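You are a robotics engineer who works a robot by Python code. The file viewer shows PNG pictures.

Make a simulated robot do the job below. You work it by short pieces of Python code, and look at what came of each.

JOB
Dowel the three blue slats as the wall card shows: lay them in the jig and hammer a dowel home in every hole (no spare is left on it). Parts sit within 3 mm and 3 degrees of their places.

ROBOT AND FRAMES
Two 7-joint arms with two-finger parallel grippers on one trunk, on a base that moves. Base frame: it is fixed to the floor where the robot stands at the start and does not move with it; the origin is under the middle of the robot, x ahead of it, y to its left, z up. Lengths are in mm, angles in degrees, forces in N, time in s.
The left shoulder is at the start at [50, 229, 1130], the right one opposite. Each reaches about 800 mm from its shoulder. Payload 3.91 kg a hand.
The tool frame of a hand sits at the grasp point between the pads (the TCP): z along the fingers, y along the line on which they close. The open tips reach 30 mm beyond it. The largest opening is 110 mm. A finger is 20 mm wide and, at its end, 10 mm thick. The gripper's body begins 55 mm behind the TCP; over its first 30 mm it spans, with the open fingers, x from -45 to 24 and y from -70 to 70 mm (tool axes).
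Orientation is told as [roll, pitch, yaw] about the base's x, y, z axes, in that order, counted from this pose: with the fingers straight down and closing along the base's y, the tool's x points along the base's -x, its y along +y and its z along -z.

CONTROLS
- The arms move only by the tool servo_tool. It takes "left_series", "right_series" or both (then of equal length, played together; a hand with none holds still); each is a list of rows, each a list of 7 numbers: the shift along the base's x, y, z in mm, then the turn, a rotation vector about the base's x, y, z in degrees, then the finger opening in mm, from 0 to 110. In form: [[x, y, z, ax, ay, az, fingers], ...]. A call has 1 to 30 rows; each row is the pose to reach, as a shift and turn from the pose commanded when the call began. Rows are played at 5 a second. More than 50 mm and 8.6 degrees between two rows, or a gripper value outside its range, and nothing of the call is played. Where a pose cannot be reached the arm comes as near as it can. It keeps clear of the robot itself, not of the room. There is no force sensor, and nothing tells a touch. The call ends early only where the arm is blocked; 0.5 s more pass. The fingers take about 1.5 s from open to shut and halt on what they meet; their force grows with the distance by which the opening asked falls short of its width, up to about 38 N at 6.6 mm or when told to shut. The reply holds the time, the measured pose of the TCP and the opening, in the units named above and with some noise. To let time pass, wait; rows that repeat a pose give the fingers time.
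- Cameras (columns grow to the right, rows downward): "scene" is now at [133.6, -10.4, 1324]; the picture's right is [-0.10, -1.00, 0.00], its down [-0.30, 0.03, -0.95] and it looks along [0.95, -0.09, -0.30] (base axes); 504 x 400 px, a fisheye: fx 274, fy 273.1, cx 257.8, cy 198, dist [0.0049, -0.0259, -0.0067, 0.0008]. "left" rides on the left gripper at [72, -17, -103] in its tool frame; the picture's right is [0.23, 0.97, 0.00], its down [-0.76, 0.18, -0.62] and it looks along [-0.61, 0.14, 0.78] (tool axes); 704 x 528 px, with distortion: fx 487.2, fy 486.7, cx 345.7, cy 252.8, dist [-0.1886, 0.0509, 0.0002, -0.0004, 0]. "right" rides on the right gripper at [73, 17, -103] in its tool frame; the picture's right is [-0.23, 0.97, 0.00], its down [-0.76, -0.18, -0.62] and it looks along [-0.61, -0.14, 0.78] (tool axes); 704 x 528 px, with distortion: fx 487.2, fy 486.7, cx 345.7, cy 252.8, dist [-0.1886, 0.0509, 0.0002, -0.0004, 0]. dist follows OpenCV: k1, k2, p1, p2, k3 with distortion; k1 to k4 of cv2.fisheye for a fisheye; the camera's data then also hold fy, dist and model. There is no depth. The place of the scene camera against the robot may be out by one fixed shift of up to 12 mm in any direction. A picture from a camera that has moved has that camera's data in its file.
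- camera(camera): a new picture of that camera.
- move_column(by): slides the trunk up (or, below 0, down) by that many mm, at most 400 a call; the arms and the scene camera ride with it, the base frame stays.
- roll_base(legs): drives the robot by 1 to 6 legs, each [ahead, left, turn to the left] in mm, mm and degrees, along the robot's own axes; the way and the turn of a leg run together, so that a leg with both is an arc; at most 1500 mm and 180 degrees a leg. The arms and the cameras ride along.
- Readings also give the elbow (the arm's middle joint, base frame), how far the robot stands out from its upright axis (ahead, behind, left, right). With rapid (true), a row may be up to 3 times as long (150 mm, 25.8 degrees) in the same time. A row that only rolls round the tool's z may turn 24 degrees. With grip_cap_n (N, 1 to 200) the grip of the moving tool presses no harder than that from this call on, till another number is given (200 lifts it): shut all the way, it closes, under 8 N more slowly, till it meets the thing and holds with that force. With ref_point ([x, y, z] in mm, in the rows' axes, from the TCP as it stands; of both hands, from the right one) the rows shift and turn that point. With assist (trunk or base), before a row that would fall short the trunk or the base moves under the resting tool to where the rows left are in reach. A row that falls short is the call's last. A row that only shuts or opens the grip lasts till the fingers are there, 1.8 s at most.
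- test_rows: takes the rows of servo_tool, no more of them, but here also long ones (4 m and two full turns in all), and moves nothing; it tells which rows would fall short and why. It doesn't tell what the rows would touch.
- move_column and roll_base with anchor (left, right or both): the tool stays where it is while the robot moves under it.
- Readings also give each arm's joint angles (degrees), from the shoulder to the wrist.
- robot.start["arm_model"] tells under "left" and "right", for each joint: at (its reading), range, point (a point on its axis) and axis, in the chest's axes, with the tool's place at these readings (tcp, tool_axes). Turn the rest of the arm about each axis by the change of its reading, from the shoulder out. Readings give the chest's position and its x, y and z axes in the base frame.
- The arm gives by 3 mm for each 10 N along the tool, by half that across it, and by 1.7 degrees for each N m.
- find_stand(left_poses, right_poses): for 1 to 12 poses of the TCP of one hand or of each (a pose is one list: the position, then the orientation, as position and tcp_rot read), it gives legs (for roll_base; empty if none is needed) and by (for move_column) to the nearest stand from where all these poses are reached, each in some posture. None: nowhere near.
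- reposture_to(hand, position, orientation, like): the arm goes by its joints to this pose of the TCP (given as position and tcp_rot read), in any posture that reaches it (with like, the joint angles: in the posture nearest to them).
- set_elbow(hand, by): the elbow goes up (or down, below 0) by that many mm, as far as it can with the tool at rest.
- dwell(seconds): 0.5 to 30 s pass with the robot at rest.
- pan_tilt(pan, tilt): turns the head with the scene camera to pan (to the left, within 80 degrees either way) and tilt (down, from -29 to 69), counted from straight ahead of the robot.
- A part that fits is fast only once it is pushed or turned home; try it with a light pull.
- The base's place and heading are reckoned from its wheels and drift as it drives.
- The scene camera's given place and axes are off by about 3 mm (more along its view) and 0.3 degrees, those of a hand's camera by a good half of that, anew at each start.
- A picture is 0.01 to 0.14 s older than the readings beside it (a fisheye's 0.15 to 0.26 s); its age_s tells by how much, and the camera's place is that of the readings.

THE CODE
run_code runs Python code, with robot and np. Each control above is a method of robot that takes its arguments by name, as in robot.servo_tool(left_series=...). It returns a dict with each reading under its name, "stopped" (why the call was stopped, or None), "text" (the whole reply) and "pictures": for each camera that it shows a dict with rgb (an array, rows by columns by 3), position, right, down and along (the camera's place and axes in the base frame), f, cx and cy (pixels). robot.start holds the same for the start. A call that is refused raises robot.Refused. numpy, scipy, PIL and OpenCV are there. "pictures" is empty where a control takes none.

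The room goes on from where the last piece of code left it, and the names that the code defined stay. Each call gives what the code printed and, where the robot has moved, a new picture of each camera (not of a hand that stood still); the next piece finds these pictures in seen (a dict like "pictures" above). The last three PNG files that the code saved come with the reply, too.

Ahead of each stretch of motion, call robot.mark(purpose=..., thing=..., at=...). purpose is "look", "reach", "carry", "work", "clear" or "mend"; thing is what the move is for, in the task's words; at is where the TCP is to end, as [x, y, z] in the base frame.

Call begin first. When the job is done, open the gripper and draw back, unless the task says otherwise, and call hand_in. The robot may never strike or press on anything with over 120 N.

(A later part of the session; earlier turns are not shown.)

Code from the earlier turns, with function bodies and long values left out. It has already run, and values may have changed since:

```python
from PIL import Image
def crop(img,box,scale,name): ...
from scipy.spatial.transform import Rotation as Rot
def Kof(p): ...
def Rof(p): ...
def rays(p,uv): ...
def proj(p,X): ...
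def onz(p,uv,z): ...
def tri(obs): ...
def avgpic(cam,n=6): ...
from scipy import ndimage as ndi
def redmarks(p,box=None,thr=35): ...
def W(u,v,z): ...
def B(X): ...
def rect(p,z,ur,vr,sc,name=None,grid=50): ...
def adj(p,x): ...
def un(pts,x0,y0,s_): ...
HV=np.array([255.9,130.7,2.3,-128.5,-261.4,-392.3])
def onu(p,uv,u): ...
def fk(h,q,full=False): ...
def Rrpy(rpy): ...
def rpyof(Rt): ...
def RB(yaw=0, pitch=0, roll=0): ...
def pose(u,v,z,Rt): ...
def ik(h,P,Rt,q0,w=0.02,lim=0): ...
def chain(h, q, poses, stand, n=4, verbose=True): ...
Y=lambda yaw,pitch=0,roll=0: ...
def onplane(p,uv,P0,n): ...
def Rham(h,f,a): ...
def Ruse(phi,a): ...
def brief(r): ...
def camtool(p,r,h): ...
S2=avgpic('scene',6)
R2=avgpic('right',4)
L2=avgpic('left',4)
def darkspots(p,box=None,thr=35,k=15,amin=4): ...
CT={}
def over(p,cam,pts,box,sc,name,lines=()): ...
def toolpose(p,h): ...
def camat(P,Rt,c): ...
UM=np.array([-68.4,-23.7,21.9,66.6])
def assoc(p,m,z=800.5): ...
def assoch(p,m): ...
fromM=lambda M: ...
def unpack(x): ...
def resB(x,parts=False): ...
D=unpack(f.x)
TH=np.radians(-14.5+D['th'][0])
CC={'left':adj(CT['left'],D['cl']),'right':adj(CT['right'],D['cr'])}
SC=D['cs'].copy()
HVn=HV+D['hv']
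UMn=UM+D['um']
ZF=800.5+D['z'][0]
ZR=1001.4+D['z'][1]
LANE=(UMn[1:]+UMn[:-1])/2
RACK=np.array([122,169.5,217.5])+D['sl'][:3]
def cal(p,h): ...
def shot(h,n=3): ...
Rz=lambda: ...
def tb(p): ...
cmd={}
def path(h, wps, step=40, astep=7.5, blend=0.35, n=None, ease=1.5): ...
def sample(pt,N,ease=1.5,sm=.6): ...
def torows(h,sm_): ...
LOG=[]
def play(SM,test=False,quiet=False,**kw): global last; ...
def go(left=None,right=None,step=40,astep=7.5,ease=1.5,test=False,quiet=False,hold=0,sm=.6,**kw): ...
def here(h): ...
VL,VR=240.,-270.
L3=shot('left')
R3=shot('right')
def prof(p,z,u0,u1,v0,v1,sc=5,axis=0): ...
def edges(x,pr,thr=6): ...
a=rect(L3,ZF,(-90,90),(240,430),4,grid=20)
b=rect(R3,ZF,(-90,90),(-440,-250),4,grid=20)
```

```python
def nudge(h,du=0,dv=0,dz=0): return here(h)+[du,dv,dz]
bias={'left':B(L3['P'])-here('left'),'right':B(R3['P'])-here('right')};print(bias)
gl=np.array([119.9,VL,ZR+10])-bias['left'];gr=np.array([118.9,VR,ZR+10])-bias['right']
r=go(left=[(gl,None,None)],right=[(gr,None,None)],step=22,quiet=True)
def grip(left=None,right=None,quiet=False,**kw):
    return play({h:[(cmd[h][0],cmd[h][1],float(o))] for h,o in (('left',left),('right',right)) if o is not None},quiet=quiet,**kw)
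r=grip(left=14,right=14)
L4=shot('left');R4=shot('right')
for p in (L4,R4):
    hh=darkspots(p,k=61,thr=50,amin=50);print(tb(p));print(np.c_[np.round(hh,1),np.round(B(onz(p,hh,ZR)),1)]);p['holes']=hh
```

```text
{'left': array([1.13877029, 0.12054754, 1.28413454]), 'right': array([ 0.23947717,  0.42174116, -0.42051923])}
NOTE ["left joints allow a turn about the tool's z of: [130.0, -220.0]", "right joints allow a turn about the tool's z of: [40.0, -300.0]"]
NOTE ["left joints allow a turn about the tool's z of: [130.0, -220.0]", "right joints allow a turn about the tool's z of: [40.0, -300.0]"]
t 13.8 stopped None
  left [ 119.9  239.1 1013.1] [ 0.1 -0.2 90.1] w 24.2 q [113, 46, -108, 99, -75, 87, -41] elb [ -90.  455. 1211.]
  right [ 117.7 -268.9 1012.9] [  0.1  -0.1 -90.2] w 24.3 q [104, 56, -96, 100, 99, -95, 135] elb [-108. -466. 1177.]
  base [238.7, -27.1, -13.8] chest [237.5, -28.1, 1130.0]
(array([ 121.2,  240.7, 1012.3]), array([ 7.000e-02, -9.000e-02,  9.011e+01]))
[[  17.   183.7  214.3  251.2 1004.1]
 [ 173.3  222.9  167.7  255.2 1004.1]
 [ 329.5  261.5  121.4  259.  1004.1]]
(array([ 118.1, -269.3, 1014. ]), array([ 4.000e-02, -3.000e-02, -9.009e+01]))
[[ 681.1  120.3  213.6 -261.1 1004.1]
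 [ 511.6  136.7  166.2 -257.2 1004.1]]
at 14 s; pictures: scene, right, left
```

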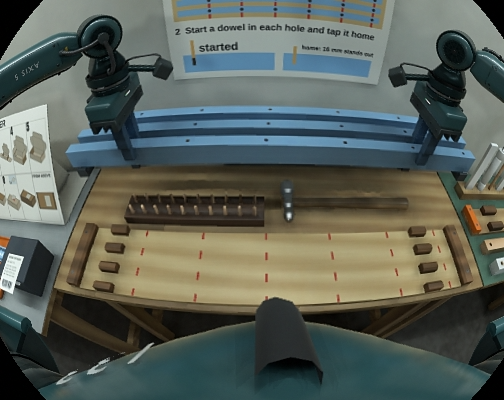

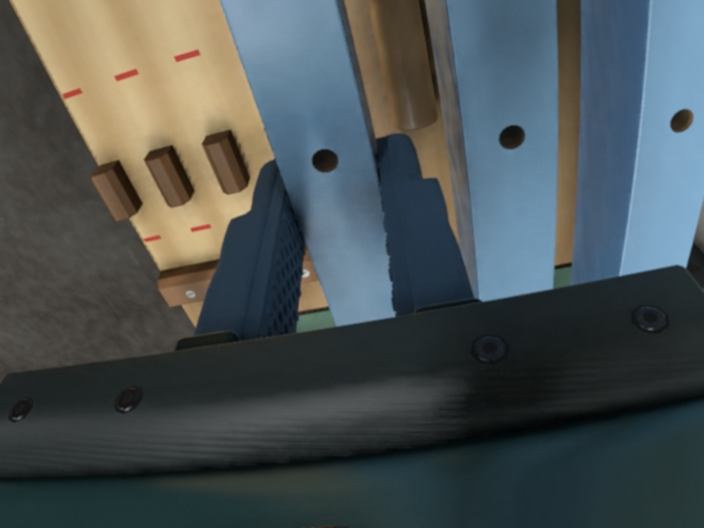

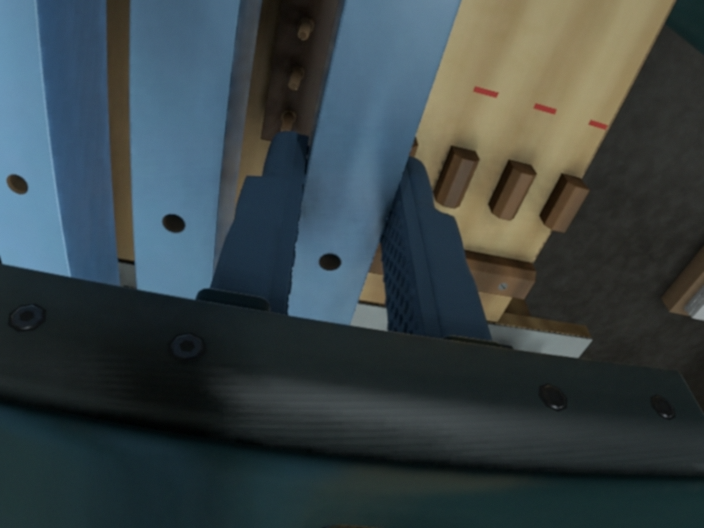

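```python
_oldplay=play
def play(SM,test=False,quiet=False,**kw):
    global last
    N=len(next(iter(SM.values())))
    if test:
        r=robot.test_rows(**{h+'_series':torows(h,SM[h][:30]) for h in SM});print(N,r['text']);return r
    for i in range(0,N,30):
        r=robot.servo_tool(**{h+'_series':torows(h,SM[h][i:i+30]) for h in SM},**kw)
        for h in SM: cmd[h]=list(SM[h][min(i+30,N)-1])
        last=r;LOG.append(r['text'])
        extra=[l for l in r['text'].split('\n') if not l.startswith(('time_s','left_','right_','trunk tr','robot x','stands','chest','head','left joints allow','right joints allow'))]
        if extra: print('NOTE',extra)
        if r['stopped']: print('STOPPED',r['stopped']);break
    if not quiet: brief(r)
    return r
def both(shifts,**kw):
    return go(left=[(here('left')+np.array(x[:3],float),None,None)+tuple(x[3:]) for x in shifts],right=[(here('right')+np.array(x[:3],float),None,None)+tuple(x[3:]) for x in shifts],**kw)
robot.mark(purpose="carry",thing="the first blue slat, to the jig's back lane",at=[float(x) for x in W(LANE[2],VL-3.8,ZF+49.5)])
du=LANE[2]-RACK[0]
r=both([(0,0,38,20),(du,-3.5,34),(du,-3.5,885-1014)],step=32)
def slatview():
    out={}
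    for h in ('left','right'):
        p=shot(h);out[h]=p
        mm=redmarks(p,(0,0,704,330));print(h,tb(p),'cmd',np.round(here(h),1))
        if len(mm): print(np.c_[np.round(mm,1),np.round(B(onz(p,mm,ZF)),1)])
        hh=darkspots(p,k=61,thr=35,amin=50)
        if len(hh): print(' holes',np.c_[np.round(hh,1),np.round(B(onz(p,hh,p['P'][2]-10)),1)])
        p['holes']=hh;p['marks']=mm
    return out
V=slatview()
```

```text
t 16.5 stopped None
  left [ 39.9 236.7 883.5] [-0.  -0.3 90.2] w 24.2 q [103, 53, -118, 119, -91, 72, -27] elb [-108.  479. 1168.]
  right [  43.7 -272.1  882.8] [  0.1  -0.2 -89.9] w 24.3 q [94, 67, -106, 119, 85, -78, 143] elb [-149. -494. 1136.]
  base [238.7, -27.1, -13.8] chest [237.6, -28.4, 1132.0]
left (array([ 41.7, 236.5, 883.7]), array([ 0.  , -0.24, 90.2 ])) cmd [ 41.2 236.4 883.8]
[[264.4 141.1  70.6 256.1 805.7]
 [467.  184.4 -17.4 256.3 805.7]
 [480.  187.1 -23.5 256.2 805.7]
 [493.8 190.  -30.1 256.1 805.7]
 [567.1 207.8 -68.1 256.2 805.7]]
 holes [[329.7 261.6  41.5 256.4 873.7]]
right (array([  40.8, -272.2,  884.7]), array([-5.00e-02, -3.00e-01, -8.98e+01])) cmd [  41.1 -273.9  885.5]
[[ 405.3   59.4   68.9 -256.5  805.7]
 [ 183.3  113.3  -20.6 -256.8  805.7]
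 [ 151.2  121.6  -35.2 -256.5  805.7]
 [  87.7  141.2  -66.7 -256.9  805.7]
 [  65.8  147.2  -78.3 -256.6  805.7]]
 holes [[ 321.3  154.4   40.  -254.4  874.7]]
at 16 s; pictures: scene, right, left
```

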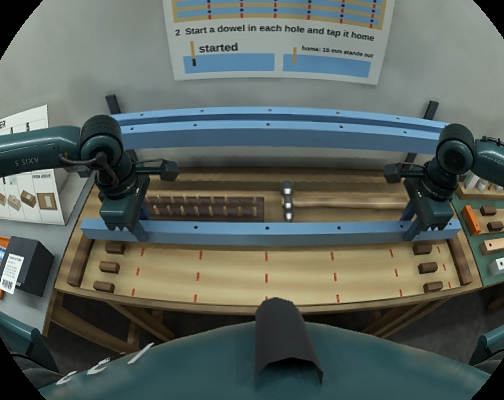

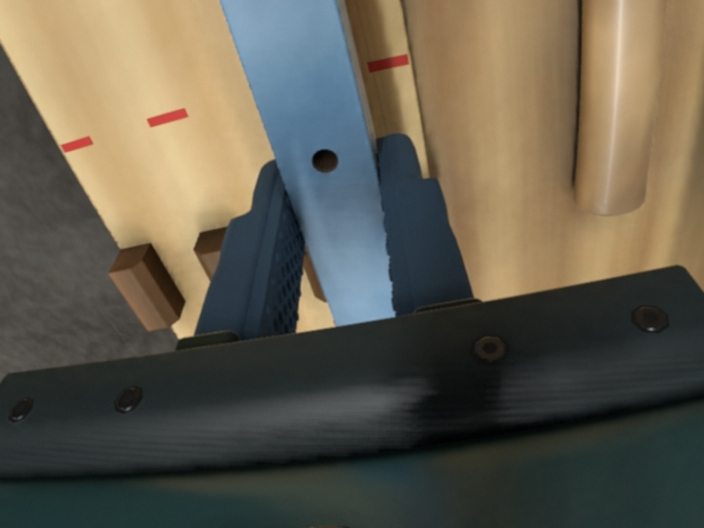

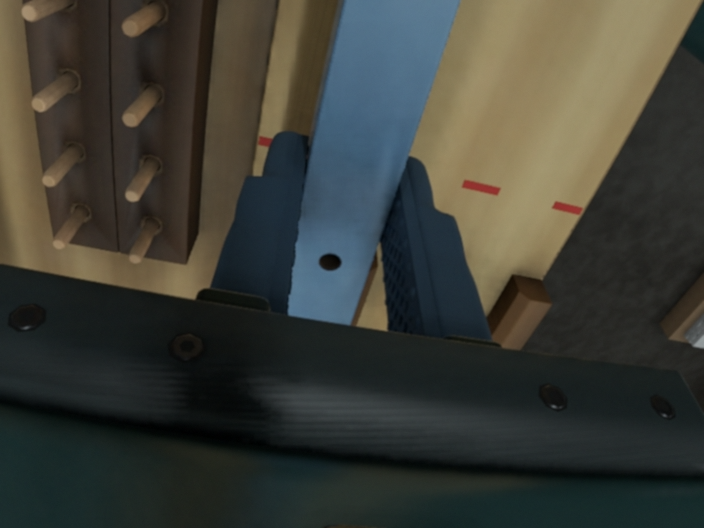

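```python
def marksB(p,z,ur,vr,sc=5):
    im=rect(p,z,ur,vr,sc,grid=0).astype(float)
    rr=(im[...,0]-im[...,1])/(im[...,0]+10);m=(rr>.36)&(im[...,0]>90)
    lab,n=ndi.label(m);out=[]
    for i in range(1,n+1):
        yy,xx=np.nonzero(lab==i)
        if len(yy)<8*sc*sc: continue
        out.append((ur[1]-yy.mean()/sc,vr[1]-xx.mean()/sc,np.sqrt(12)*yy.std()/sc,np.sqrt(12)*xx.std()/sc))
    return np.array(out)
def holeB(p,z,u,v,rad=7,sc=10,show=None):
    im=rect(p,z,(u-rad,u+rad),(v-rad,v+rad),sc,grid=0).astype(float)
    b=im[...,2];blue=(b>im[...,0]*1.2)&(b>50)
    ref=np.percentile(b[blue],60) if blue.sum()>50 else 150
    lo=np.percentile(b,4);m=b<(ref+lo)/2
    lab,n=ndi.label(m);best=None
    for i in range(1,n+1):
        mm=ndi.binary_fill_holes(lab==i);yy,xx=np.nonzero(mm)
        if len(yy)<10*sc*sc or yy.min()==0 or xx.min()==0 or yy.max()==m.shape[0]-1 or xx.max()==m.shape[1]-1: continue
        best=(u+rad-yy.mean()/sc,v+rad-xx.mean()/sc,4*yy.std()/sc,4*xx.std()/sc)
    if show: Image.fromarray(im.astype(np.uint8)).save(show)
    return None if best is None else np.array(best)
def slatmeas(V):
    for h,vv in (('left',256),('right',-256.5)):
        p=V[h];print(h,tb(p),'cmd',np.round(here(h),1));print(np.round(marksB(p,ZF,(-90,90),(vv-15,vv+15)),1))
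        print(' hole',np.round(holeB(p,p['P'][2]-ZG[h],B(p['P'])[0],vv,rad=9),2))
ZG={'left':L4['P'][2]-ZR,'right':R4['P'][2]-ZR};print(ZG)
slatmeas(V)
```

```text
{'left': np.float64(8.21475486950851), 'right': np.float64(9.90414966361027)}
left (array([ 41.7, 236.5, 883.7]), array([ 0.  , -0.24, 90.2 ])) cmd [ 41.2 236.4 883.8]
[[ 70.6 256.1   4.7   3.7]
 [-23.9 256.2  17.    3.8]
 [-68.2 256.2  14.7   3.7]]
 hole [ 41.78 255.03   6.51   6.46]
right (array([  40.8, -272.2,  884.7]), array([-5.00e-02, -3.00e-01, -8.98e+01])) cmd [  41.1 -273.9  885.5]
[[  65.6 -256.4    8.2    4. ]
 [ -27.8 -256.7   17.1    3.9]
 [ -72.5 -256.8   15.     3.9]]
 hole [  40.38 -256.23    6.73    6.73]
at 16 s; pictures: none, as the robot has not moved
```

```python
def lower(dl,dr,dv,dz):
    return go(left=[(nudge('left',dl,dv,-6),None,None),(nudge('left',dl,dv,-dz[0]),None,None)],right=[(nudge('right',dr,dv,-6),None,None),(nudge('right',dr,dv,-dz[1]),None,None)],step=10,sm=.3)
r=lower(1.5,-1.0,.35,(31,30.5))
V={h:shot(h) for h in ('left','right')};slatmeas(V)
```

```text
t 17.8 stopped None
  left [ 42.8 235.5 856.1] [ 0.1 -0.2 89.8] w 24.2 q [100, 52, -119, 117, -94, 69, -27] elb [-101.  474. 1157.]
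  right [  42.7 -271.7  855.6] [  0.1  -0.3 -90.2] w 24.3 q [90, 66, -107, 118, 82, -75, 144] elb [-149. -492. 1127.]
  base [238.7, -27.1, -13.8] chest [237.3, -28.3, 1132.1]
left (array([ 43.5, 237.1, 855.5]), array([-0.09, -0.17, 89.9 ])) cmd [ 42.7 236.7 852.8]
[[-24.4 256.   17.    3.9]
 [-68.8 256.   15.    3.8]]
 hole [ 43.71 255.58   6.5    6.46]
right (array([  41.3, -271.8,  856.3]), array([  0.24,  -0.27, -90.12])) cmd [  40.1 -273.6  855. ]
[[  65.4 -256.6   10.7    4. ]
 [  13.7 -256.7    7.4    3.8]
 [ -26.8 -256.7   17.3    3.8]
 [ -71.4 -256.8   15.2    3.9]]
 hole [  41.   -255.88    6.71    6.72]
at 18 s; pictures: scene, right, left
```

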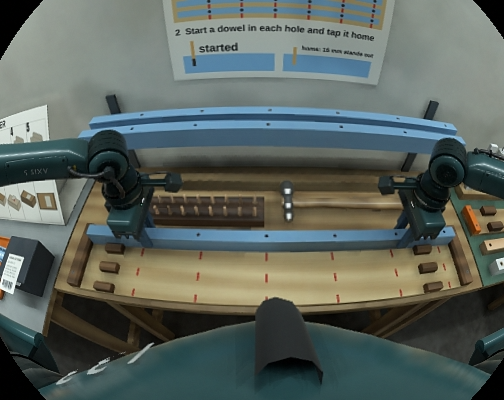

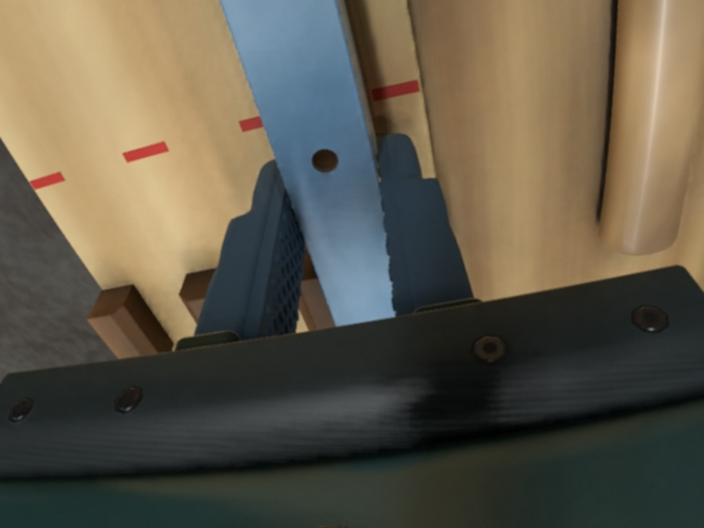

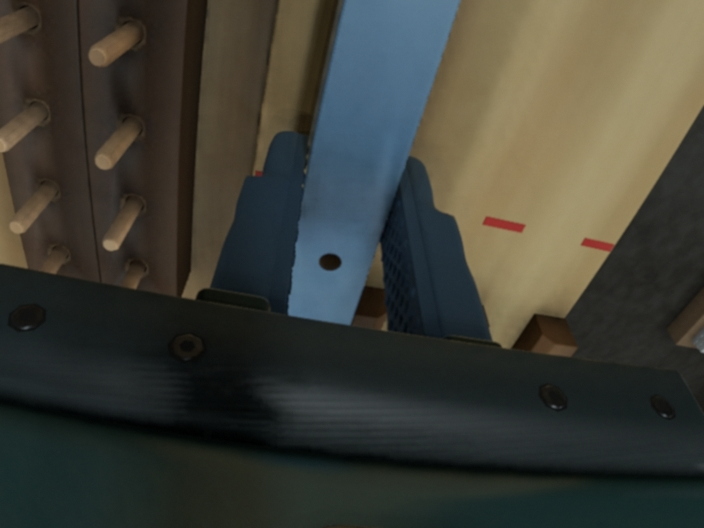

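```python
KEEP={'L5':V['left'],'R5':V['right']}
robot.mark(purpose="clear",thing="the first blue slat",at=[float(x) for x in W(LANE[2],VL,900)])
grip(left=37,right=37,quiet=True)
robot.mark(purpose="reach",thing="the middle blue slat",at=[float(x) for x in W(RACK[1],VL,ZR+10)])
def torack(ul,ur):
    w={}
    for h,u,v in (('left',ul,VL),('right',ur,VR)):
        c=here(h);w[h]=[((c[0],c[1],905),None,None,25),((min(u-85,85),v,1045),None,None),((u-25,v,1070),None,None),((u,v,1062),None,None,25),((u,v,1013.5),None,None,20)]
    return go(**w)
r=torack(165.6,166.4)
def rackview(j):
    for h,vv in (('left',256),('right',-256.5)):
        p=shot(h);KEEP[h+'rack%d'%j]=p;print(h,tb(p),'cmd',np.round(here(h),1),' hole',np.round(holeB(p,ZR,RACK[j],vv-4*(j-1),rad=9),2))
rackview(1)
```

```text
t 21.5 stopped None
  left [ 166.6  239.6 1013.5] [ 0.2 -0.2 89.8] w 37.2 q [111, 40, -108, 86, -74, 87, -48] elb [ -68.  424. 1213.]
  right [ 166.6 -269.1 1012.4] [ -0.1   0.2 -90.1] w 37.7 q [104, 50, -98, 88, 99, -93, 129] elb [ -79. -441. 1183.]
  base [238.7, -27.1, -13.8] chest [236.0, -28.4, 1130.8]
left (array([ 169. ,  240.7, 1013.5]), array([-7.000e-02, -2.600e-01,  8.987e+01])) cmd [ 165.6  240.  1013.5]  hole [168.83 256.21   6.62   6.53]
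right (array([ 165.4, -269.1, 1013.3]), array([-4.000e-02,  1.700e-01, -9.011e+01])) cmd [ 166.4 -270.  1013.5]  hole [ 164.76 -257.59    6.78    6.71]
at 21 s; pictures: scene, right, left
```

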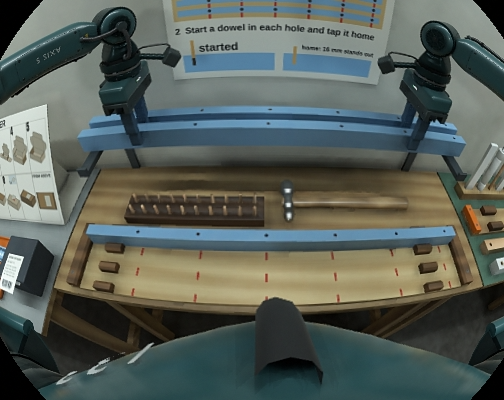

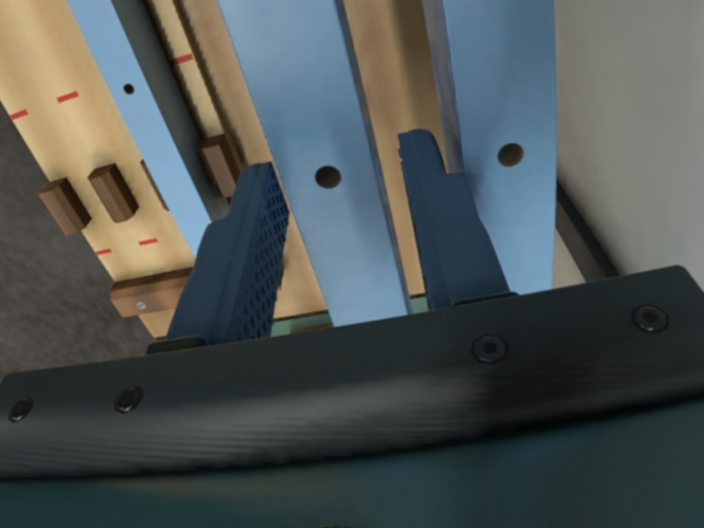

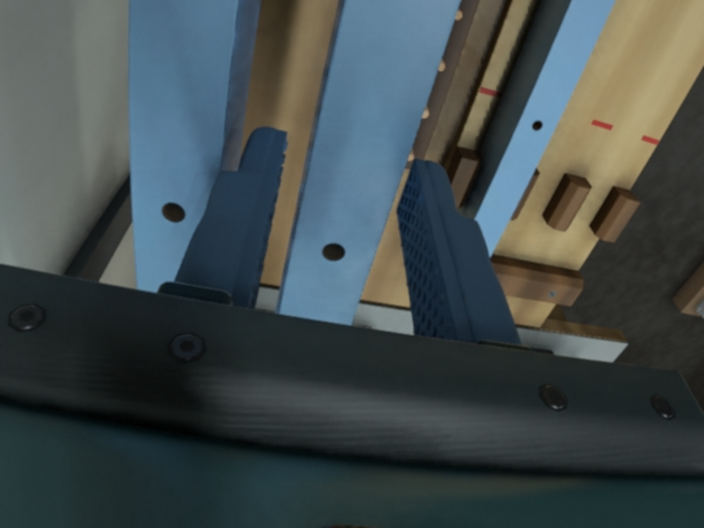

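```python
r=grip(left=14,right=14,quiet=True);print(r['left_width'],r['right_width'])
assert 22<r['left_width']<26 and 22<r['right_width']<26
robot.mark(purpose="carry",thing="the second blue slat, to the jig's middle lane",at=[float(x) for x in W(LANE[1],VL,ZF+49.5)])
def tojig(ul,ur,dv):
    w={}
    for h,u in (('left',ul),('right',ur)):
        c=here(h);w[h]=[((c[0],c[1],1050),None,None,20),((u+55+(c[0]-here('left')[0])*0,c[1]+dv,1048),None,None),((u,c[1]+dv,990),None,None),((u,c[1]+dv,915),None,None),((u,c[1]+dv,885),None,None,22)]
    return go(step=34,**w)
r=tojig(-2.9,-5.3,0.3)
ZG={'left':9.4,'right':9.3}
V={h:shot(h) for h in ('left','right')};slatmeas(V)
```

```text
24.2 24.4
t 25.3 stopped None
  left [ -3.  239.9 885.6] [ 0.2 -0.2 89.8] w 24.2 q [104, 59, -118, 128, -94, 73, -22] elb [-132.  495. 1168.]
  right [  -3.9 -268.6  886.2] [ -0.   -0.3 -90.4] w 24.4 q [94, 72, -106, 129, 82, -80, 148] elb [-178. -508. 1130.]
  base [238.7, -27.1, -13.8] chest [237.0, -29.2, 1132.3]
left (array([-8.000e-01,  2.418e+02,  8.845e+02]), array([-6.000e-02, -1.800e-01,  8.984e+01])) cmd [ -2.9 240.3 885. ]
[[ 70.6 256.4   4.5   3.7]
 [ 26.1 256.1   4.8   2.4]
 [-67.7 256.3  14.5   3.8]]
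 hole [ -0.6  256.51   6.57   6.46]
right (array([  -5. , -268.4,  886.8]), array([ 2.000e-02, -1.800e-01, -9.034e+01])) cmd [  -5.3 -269.7  885. ]
[[  68.2 -257.2    5.7    3.9]
 [  21.4 -257.2   11.2    3.7]
 [ -71.4 -257.3   14.9    4. ]]
 hole [  -5.31 -256.58    6.73    6.7 ]
at 25 s; pictures: scene, right, left
```

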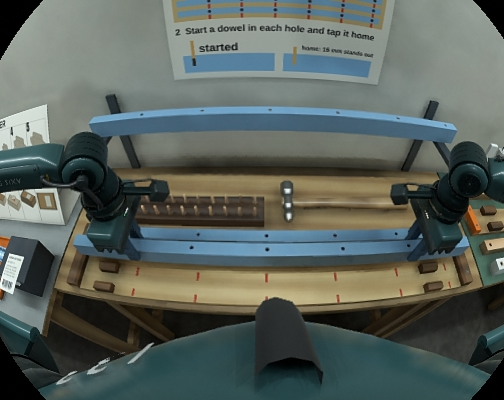

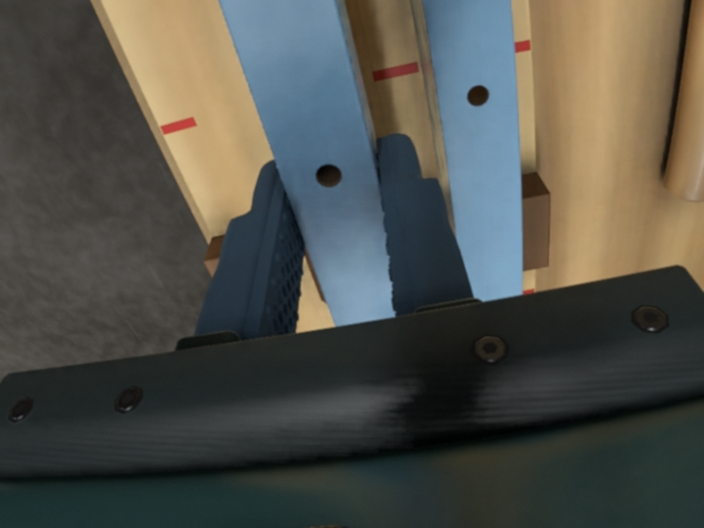

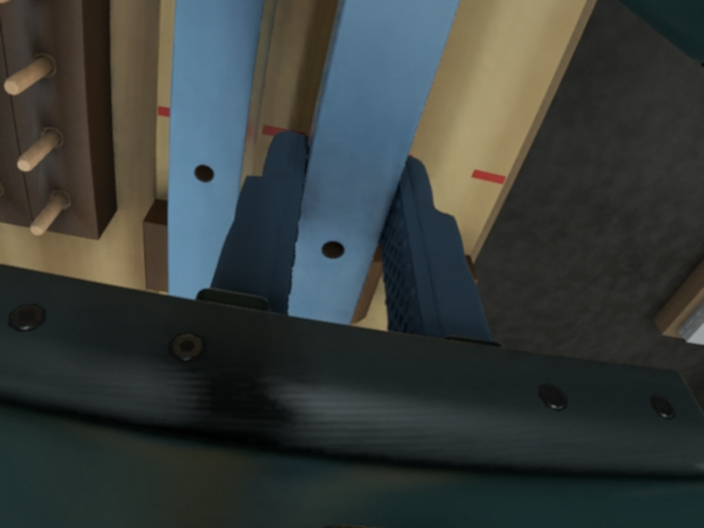

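```python
KEEP['L6']=V['left'];KEEP['R6']=V['right']
r=lower(-.4,1.1,-.4,(30.2,30.5))
V={h:shot(h) for h in ('left','right')};slatmeas(V)
for h,vv in (('left',256),('right',-256.5)): print(np.round(holeB(V[h],846.8,42,vv,rad=9),2))
```

```text
t 26.6 stopped None
  left [ -2.2 238.9 856.4] [ 0.  -0.3 90. ] w 24.2 q [102, 57, -122, 127, -98, 69, -21] elb [-121.  490. 1157.]
  right [  -2.9 -269.4  854.7] [  0.1   0.1 -90.2] w 24.4 q [91, 71, -110, 127, 79, -75, 149] elb [-169. -506. 1127.]
  base [238.7, -27.1, -13.8] chest [235.8, -29.0, 1130.7]
left (array([ -1.4, 240.3, 854.4]), array([-5.000e-02, -2.300e-01,  8.991e+01])) cmd [ -3.3 239.9 854.8]
[[-67.3 255.   14.6   3.8]]
 hole [ -1.29 255.03   6.55   6.54]
right (array([  -3. , -268.7,  855.4]), array([ 9.000e-02,  3.000e-02, -9.012e+01])) cmd [  -4.2 -270.1  854.5]
[[  70.6 -256.5    2.9    3.7]
 [ -30.8 -256.6    7.3    3.9]
 [ -70.3 -256.7   15.1    4. ]]
 hole [  -3.32 -256.87    6.76    6.73]
[ 43.34 254.56   6.4    6.3 ]
[  42.2  -255.54    6.67    6.66]
at 27 s; pictures: scene, right, left
```

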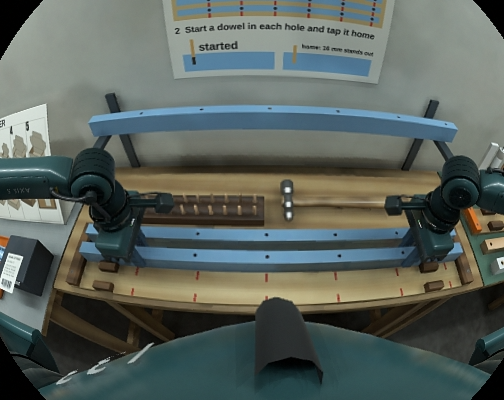

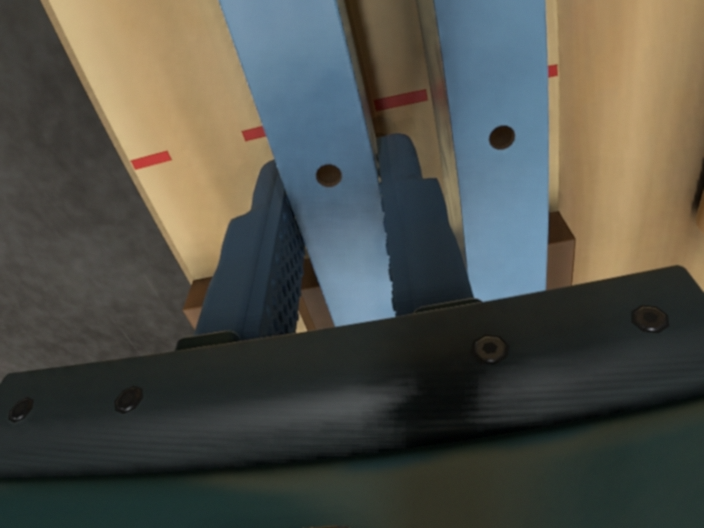

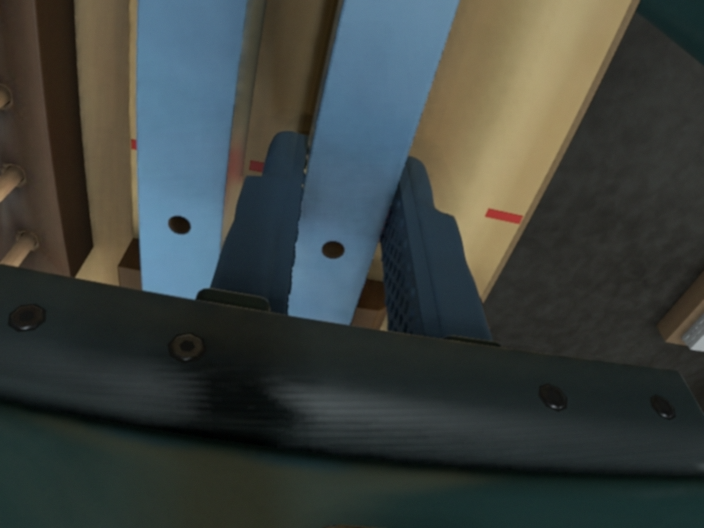

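```python
KEEP['L7']=V['left'];KEEP['R7']=V['right']
X,e=tri([(cal(L2,'left'),[259.5,244]),(cal(S2,'scene'),un([(148,477)],150,0,6))]);print(B(X),e)
p=KEEP['rightrack1'];rect(p,799,(200,330),(-450,-250),5,'a.png',grid=20)
print(np.round(B(onz(cal(L2,'left'),[[465,272],[495,275]],1050))))
```

```text
[ 281.01019454  192.64582086 1040.68646133] [0.65, 0.65]
[[ 264.  327. 1050.]
 [ 262.  348. 1050.]]
at 27 s; pictures: a.png
```

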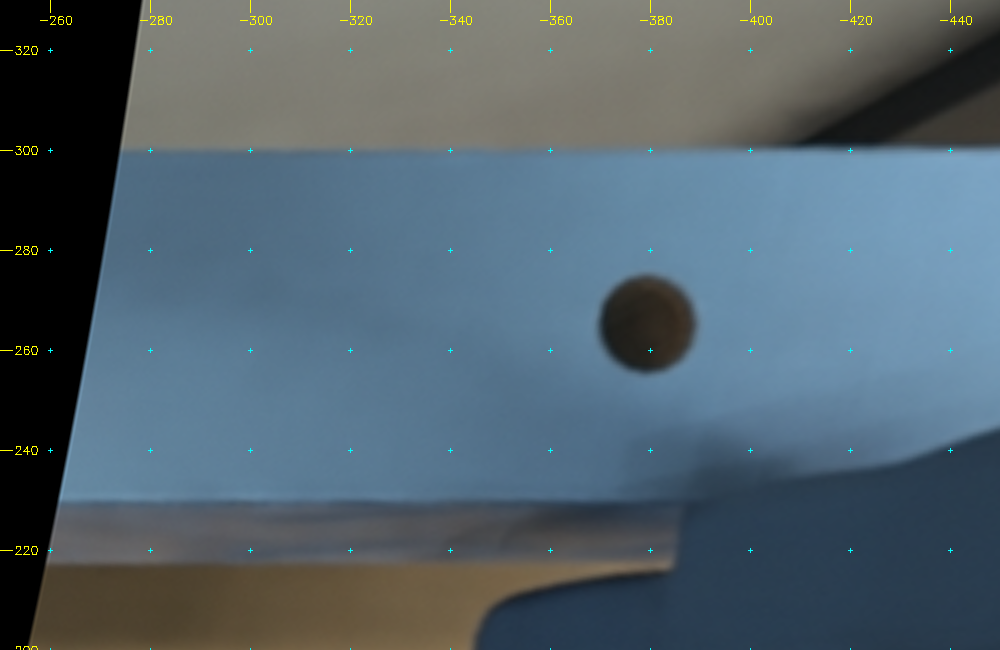

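```python
robot.mark(purpose="clear",thing="the second blue slat",at=[float(x) for x in W(LANE[1],VL,900)])
grip(left=35,right=35,quiet=True)
robot.mark(purpose="reach",thing="the back blue slat",at=[float(x) for x in W(RACK[2],VL,ZR+10)])
w={}
for h,u,v in (('left',212.4,VL),('right',213.0,VR)):
    c=here(h);w[h]=[((c[0],c[1],905),None,None,25),((90,v,1040),None,38),((u-30,v,1068),None,None),((u,v,1060),None,None,22),((u,v,1013.5),None,None,20)]
go(**w,test=True)
r=go(**w)
rackview(2)
```

```text
14 every row is in reach
t 30.5 stopped None
  left [ 212.2  240.2 1013.9] [ 0.1 -0.1 90. ] w 38.4 q [109, 33, -108, 72, -73, 88, -55] elb [ -45.  396. 1210.]
  right [ 212.1 -267.7 1012.6] [  0.    0.2 -90.2] w 38.6 q [102, 42, -97, 73, 98, -94, 122] elb [ -52. -409. 1178.]
  base [238.7, -27.1, -13.8] chest [236.1, -28.5, 1129.0]
left (array([ 213.6,  242.1, 1013.6]), array([-4.000e-02, -9.000e-02,  8.988e+01])) cmd [ 212.4  240.  1013.5]  hole [214.28 251.93   6.63   6.58]
right (array([ 212.4, -267.7, 1012.5]), array([ 3.000e-02, -0.000e+00, -9.013e+01])) cmd [ 213.  -270.  1013.5]  hole [ 213.05 -260.48    6.72    6.62]
at 31 s; pictures: scene, right, left
```

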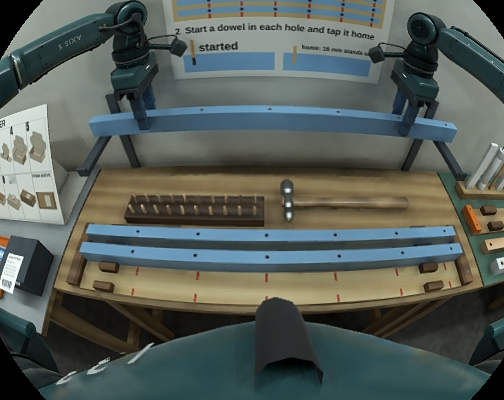

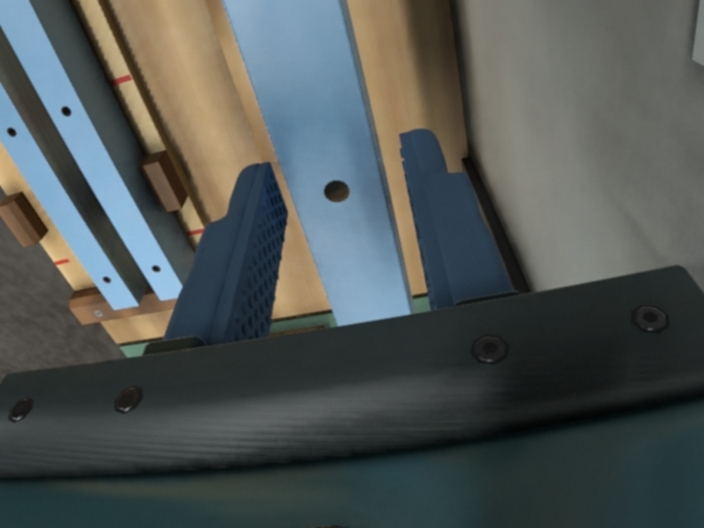

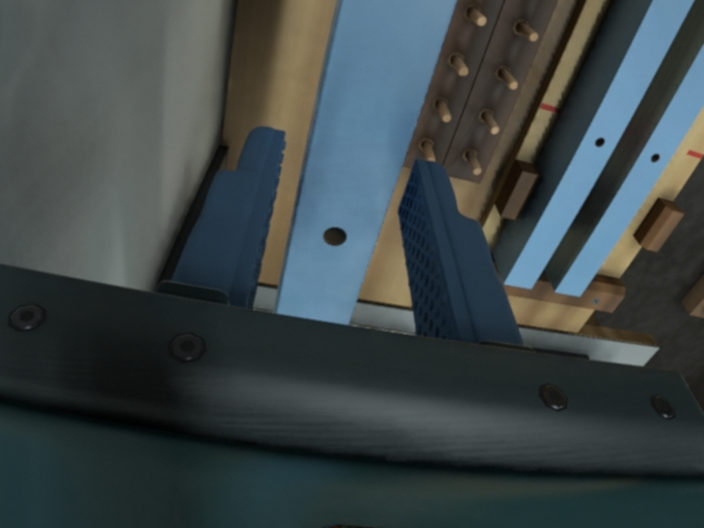

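```python
r=grip(left=14,right=14,quiet=True);print(r['left_width'],r['right_width'])
assert 22<r['left_width']<26 and 22<r['right_width']<26
robot.mark(purpose="carry",thing="the third blue slat, to the jig's front lane",at=[float(x) for x in W(LANE[0],VL+4,ZF+49.5)])
w={}
for h,u in (('left',-47.9),('right',-48.9)):
    c=here(h);dv=4.0
    w[h]=[((c[0],c[1],1046),None,None,20),((u+100,c[1]+dv,1050),None,None),((u,c[1]+dv,960),None,None),((u,c[1]+dv,915),None,None),((u,c[1]+dv,885),None,None,22)]
go(step=34,test=True,**w)
r=go(step=34,**w)
V={h:shot(h) for h in ('left','right')};slatmeas(V)
for h,vv in (('left',256),('right',-256.5)): print(np.round(holeB(V[h],846.5,42,vv,rad=9),2),np.round(holeB(V[h],846.5,-2,vv,rad=9),2))
```

```text
24.6 24.6
15 every row is in reach
t 34.8 stopped None
  left [-48.5 243.9 885.3] [ 0.1 -0.3 89.9] w 24.6 q [106, 64, -121, 138, -98, 74, -18] elb [-149.  511. 1161.]
  right [ -48.3 -265.6  883.3] [  0.   -0.2 -90.3] w 24.6 q [93, 77, -108, 138, 80, -80, 153] elb [-203. -517. 1130.]
  base [238.7, -27.1, -13.8] chest [236.2, -28.6, 1129.1]
left (array([-46.7, 245.6, 883.8]), array([-8.000e-02, -3.600e-01,  8.992e+01])) cmd [-47.9 244.  885. ]
[[ 25.9 255.9   5.9   3.3]
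 [-22.1 255.8  10.3   3.1]]
 hole [-46.59 255.49   6.59   6.54]
right (array([ -50.3, -264.5,  883.8]), array([-1.000e-02, -1.800e-01, -9.028e+01])) cmd [ -48.9 -266.   885. ]
[[  24.1 -257.     7.1    3.6]
 [ -25.2 -257.1   14.8    3.8]]
 hole [ -50.63 -257.76    6.72    6.68]
[ 43.1  255.88   6.39   6.39] [ -1.72 254.91   6.47   6.39]
[  41.35 -256.07    6.58    6.59] [  -3.97 -257.04    6.64    6.56]
at 35 s; pictures: scene, right, left
```

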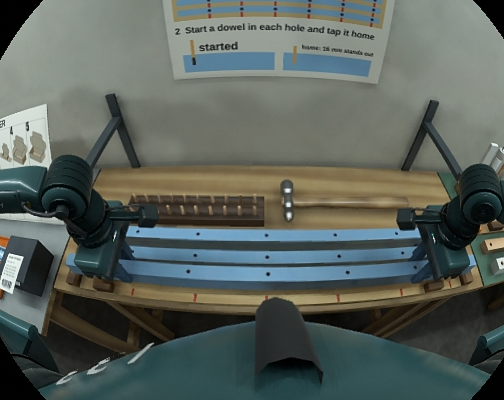

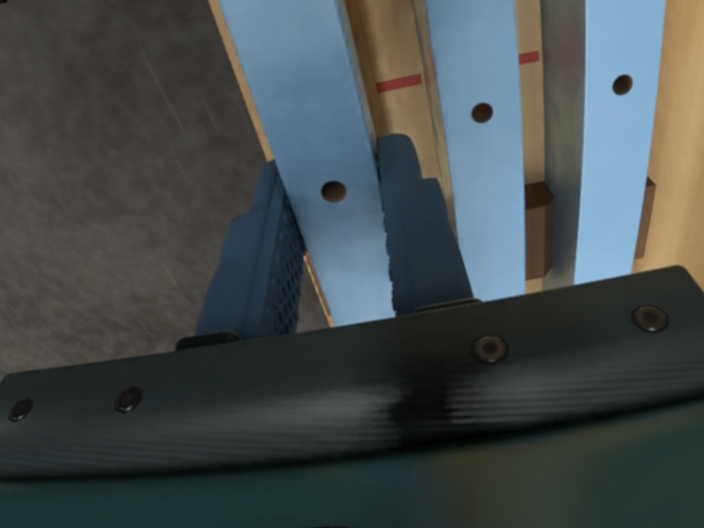

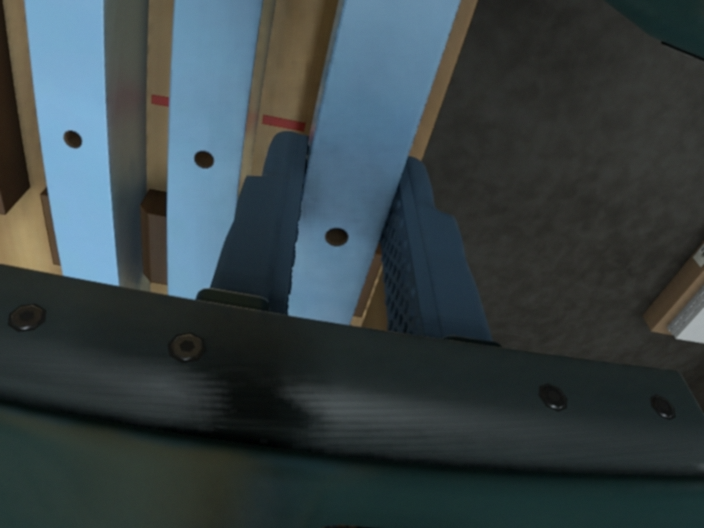

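```python
KEEP['L8']=V['left'];KEEP['R8']=V['right']
r=lower(.2,1.5,.4,(30.0,30.0))
V={h:shot(h) for h in ('left','right')};slatmeas(V)
for h,vv in (('left',256),('right',-256.5)):
    zz=V[h]['P'][2]-ZG[h];print(zz,np.round(holeB(V[h],zz,42,vv,rad=9),2),np.round(holeB(V[h],zz,-2,vv,rad=9),2))
KEEP['L9']=V['left'];KEEP['R9']=V['right']
crop(KEEP['L5']['rgb'],(0,0,240,300),4,'a.png');crop(KEEP['leftrack2']['rgb'],(400,0,580,200),6,'b.png')
S3=shot('scene',6);crop(S3['rgb'],(115,170,310,235),8,'c.png')
```

```text
t 36.1 stopped None
  left [-48.5 244.3 856.5] [ 0.2 -0.2 90.1] w 24.6 q [101, 62, -123, 136, -103, 71, -16] elb [-145.  508. 1150.]
  right [ -47.  -263.9  854.9] [  0.   -0.3 -90.1] w 24.6 q [89, 76, -110, 136, 75, -76, 153] elb [-193. -512. 1123.]
  base [238.7, -27.1, -13.8] chest [236.2, -28.6, 1129.1]
left (array([-46.4, 244.9, 856.3]), array([ 1.000e-02, -1.200e-01,  9.011e+01])) cmd [-47.7 244.4 855. ]
[[ 28.  255.9   3.3   2.8]]
 hole [-46.39 254.66   6.61   6.58]
right (array([ -47.4, -264.6,  854.8]), array([ -0.14,  -0.2 , -90.  ])) cmd [ -47.4 -265.6  855. ]
[[  25.7 -257.     5.1    3.8]
 [ -19.1 -257.3    4.4    3.5]
 [ -74.5 -257.2    5.8    3.9]]
 hole [ -47.76 -257.89    6.74    6.7 ]
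846.8541673288944 [ 43.7  255.87   6.52   6.49] [ -1.5  254.83   6.55   6.56]
845.4993595207856 [  42.43 -256.58    6.65    6.63] [  -3.1  -257.58    6.68    6.67]
at 36 s; pictures: scene, right, left, a.png, b.png, c.png
```

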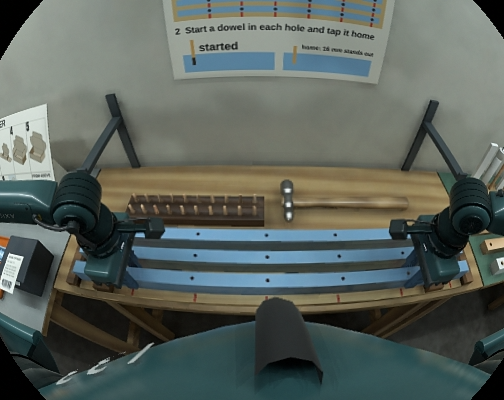

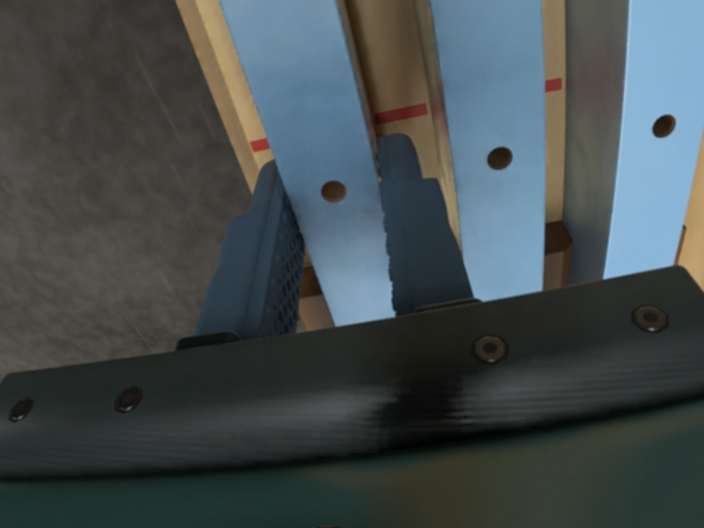

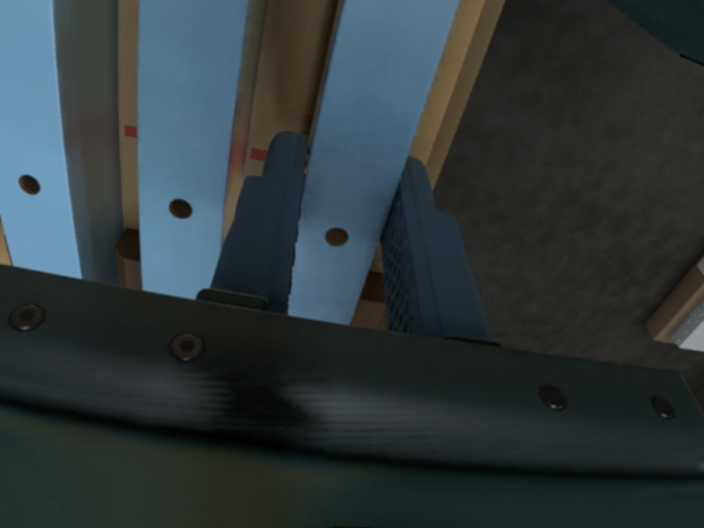

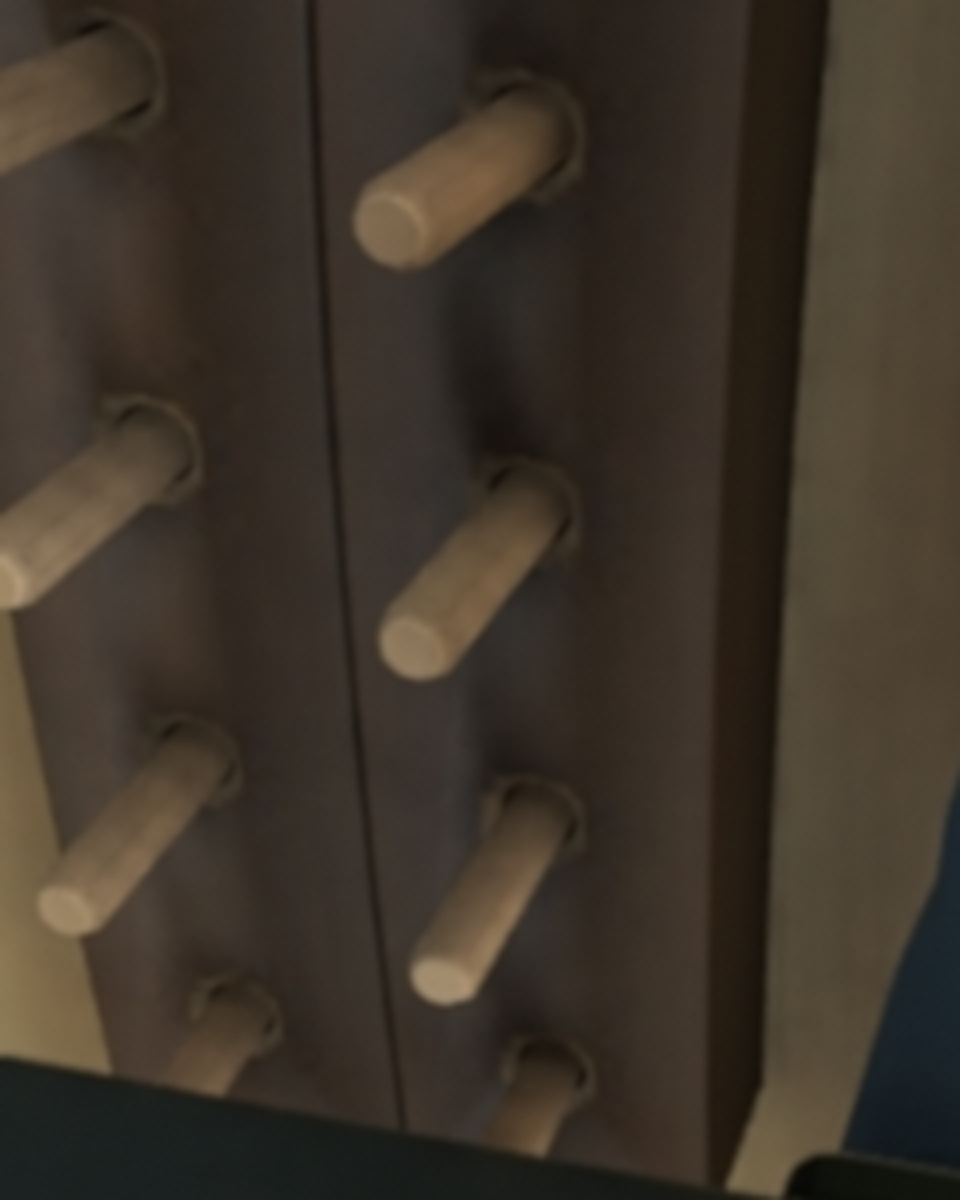

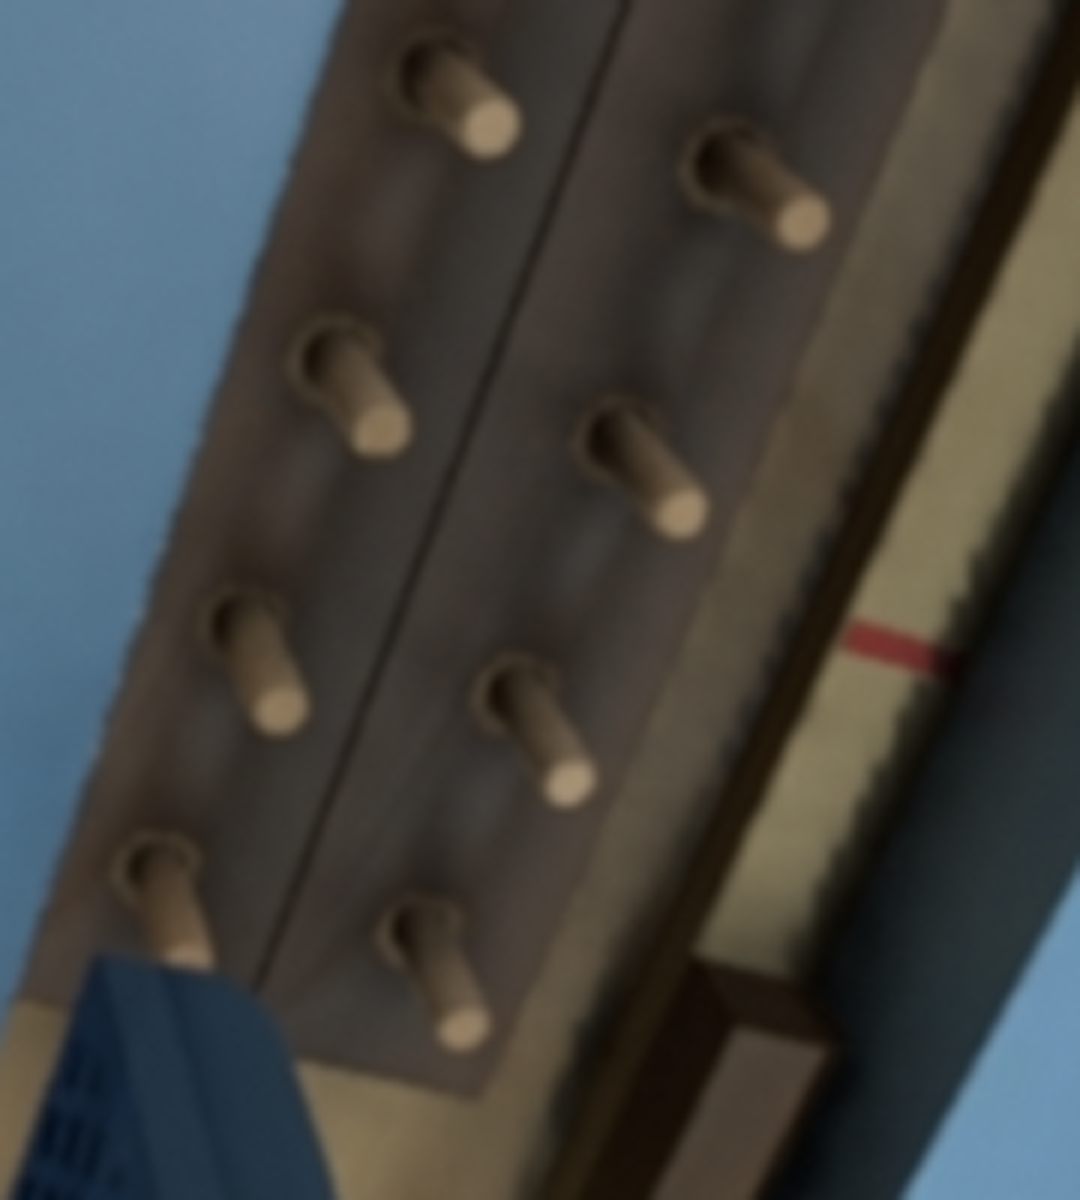

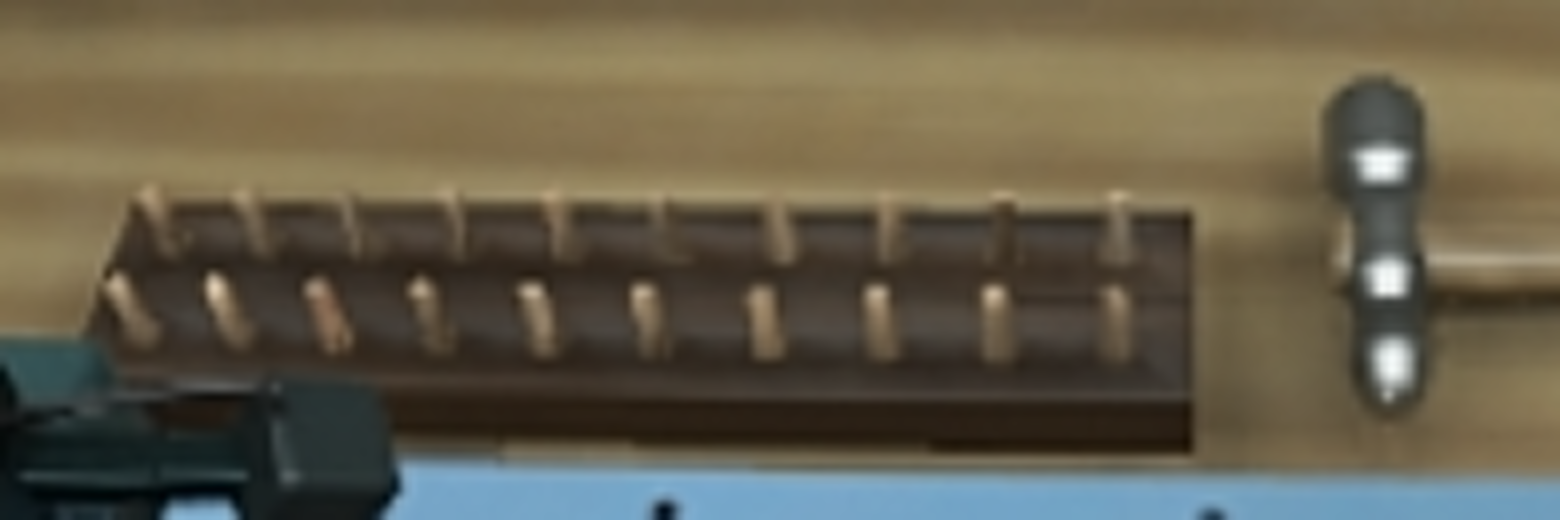

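```python
A=KEEP['L5'];Bq=KEEP['leftrack2']
for nm,pa,pb in (('top',[(390,228),(415,648),(442,980),(66,908)],[(803,220),(681,513),(570,781),(281,708)]),('base',[(530,130),(528,508),(535,820),(548,1075),(192,762)],[(728,165),(619,441),(516,696),(419,935),(243,625)])):
    for a_,b_ in zip(pa,pb):
        X,e=tri([(A,un([a_],0,0,4)),(Bq,un([b_],400,0,6))]);print(nm,np.round(B(X),1),e)
ft=un([(118,285),(216,283),(317,287),(422,288),(531,291),(643,293),(761,295),(877,295),(995,295),(1115,293)],115,170,8)
bt=un([(150,193),(244,194),(345,195),(449,196),(553,197),(660,198),(778,199),(890,201),(1004,201),(1118,200)],115,170,8)
print(np.round(B(onz(S3,ft,846)),1)[:,:2].tolist());print(np.round(B(onz(S3,bt,846)),1)[:,:2].tolist())
# dowel diameter, from the silhouette in L5
d=rays(A,un([(381,630),(449,664)],0,0,4));X=onz(A,un([(415,648)],0,0,4),846)[0];print('dia',np.linalg.norm(d[0]-d[1])*np.linalg.norm(X-A['position']))
# card drawing: dowel proportions
pc=onu(cal(S2,'scene'),un([(251,240),(265,346),(268,390),(262,327),(273,430),(872,277),(868,321),(866,383),(862,424)],150,0,6),281);print(np.round(B(pc),1))
```

```text
top [112.7 209.  841.1] [0.05, 0.05]
top [112.7 239.5 840.6] [0.07, 0.07]
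top [112.6 269.4 841. ] [0.25, 0.25]
top [144.7 269.1 841.2] [0.1, 0.1]
base [112.5 209.2 817.4] [0.3, 0.3]
base [112.6 239.5 817.7] [0.16, 0.16]
base [112.8 269.5 818.1] [0.05, 0.05]
base [112.8 299.9 818.3] [0.07, 0.07]
base [144.9 269.3 818.7] [0.18, 0.18]
[[107.2, 294.7], [108.5, 265.2], [107.8, 235.3], [108.0, 205.8], [107.6, 176.0], [107.4, 146.4], [107.3, 116.0], [107.7, 86.8], [108.1, 57.4], [109.1, 27.7]]
[[139.8, 295.4], [139.6, 265.9], [139.4, 235.4], [139.3, 205.3], [139.2, 176.1], [139.0, 146.9], [139.0, 115.5], [138.6, 86.2], [138.9, 56.8], [139.5, 27.6]]
dia 4.978311734390447
[[ 281.   145.6 1124.2]
 [ 281.   145.1 1086.3]
 [ 281.   146.  1070.3]
 [ 281.   145.4 1093.2]
 [ 281.   146.1 1055.3]
 [ 281.   -46.9 1107.7]
 [ 281.   -46.6 1092.3]
 [ 281.   -47.4 1070.1]
 [ 281.   -47.1 1055.1]]
at 36 s; pictures: none, as the robot has not moved
```

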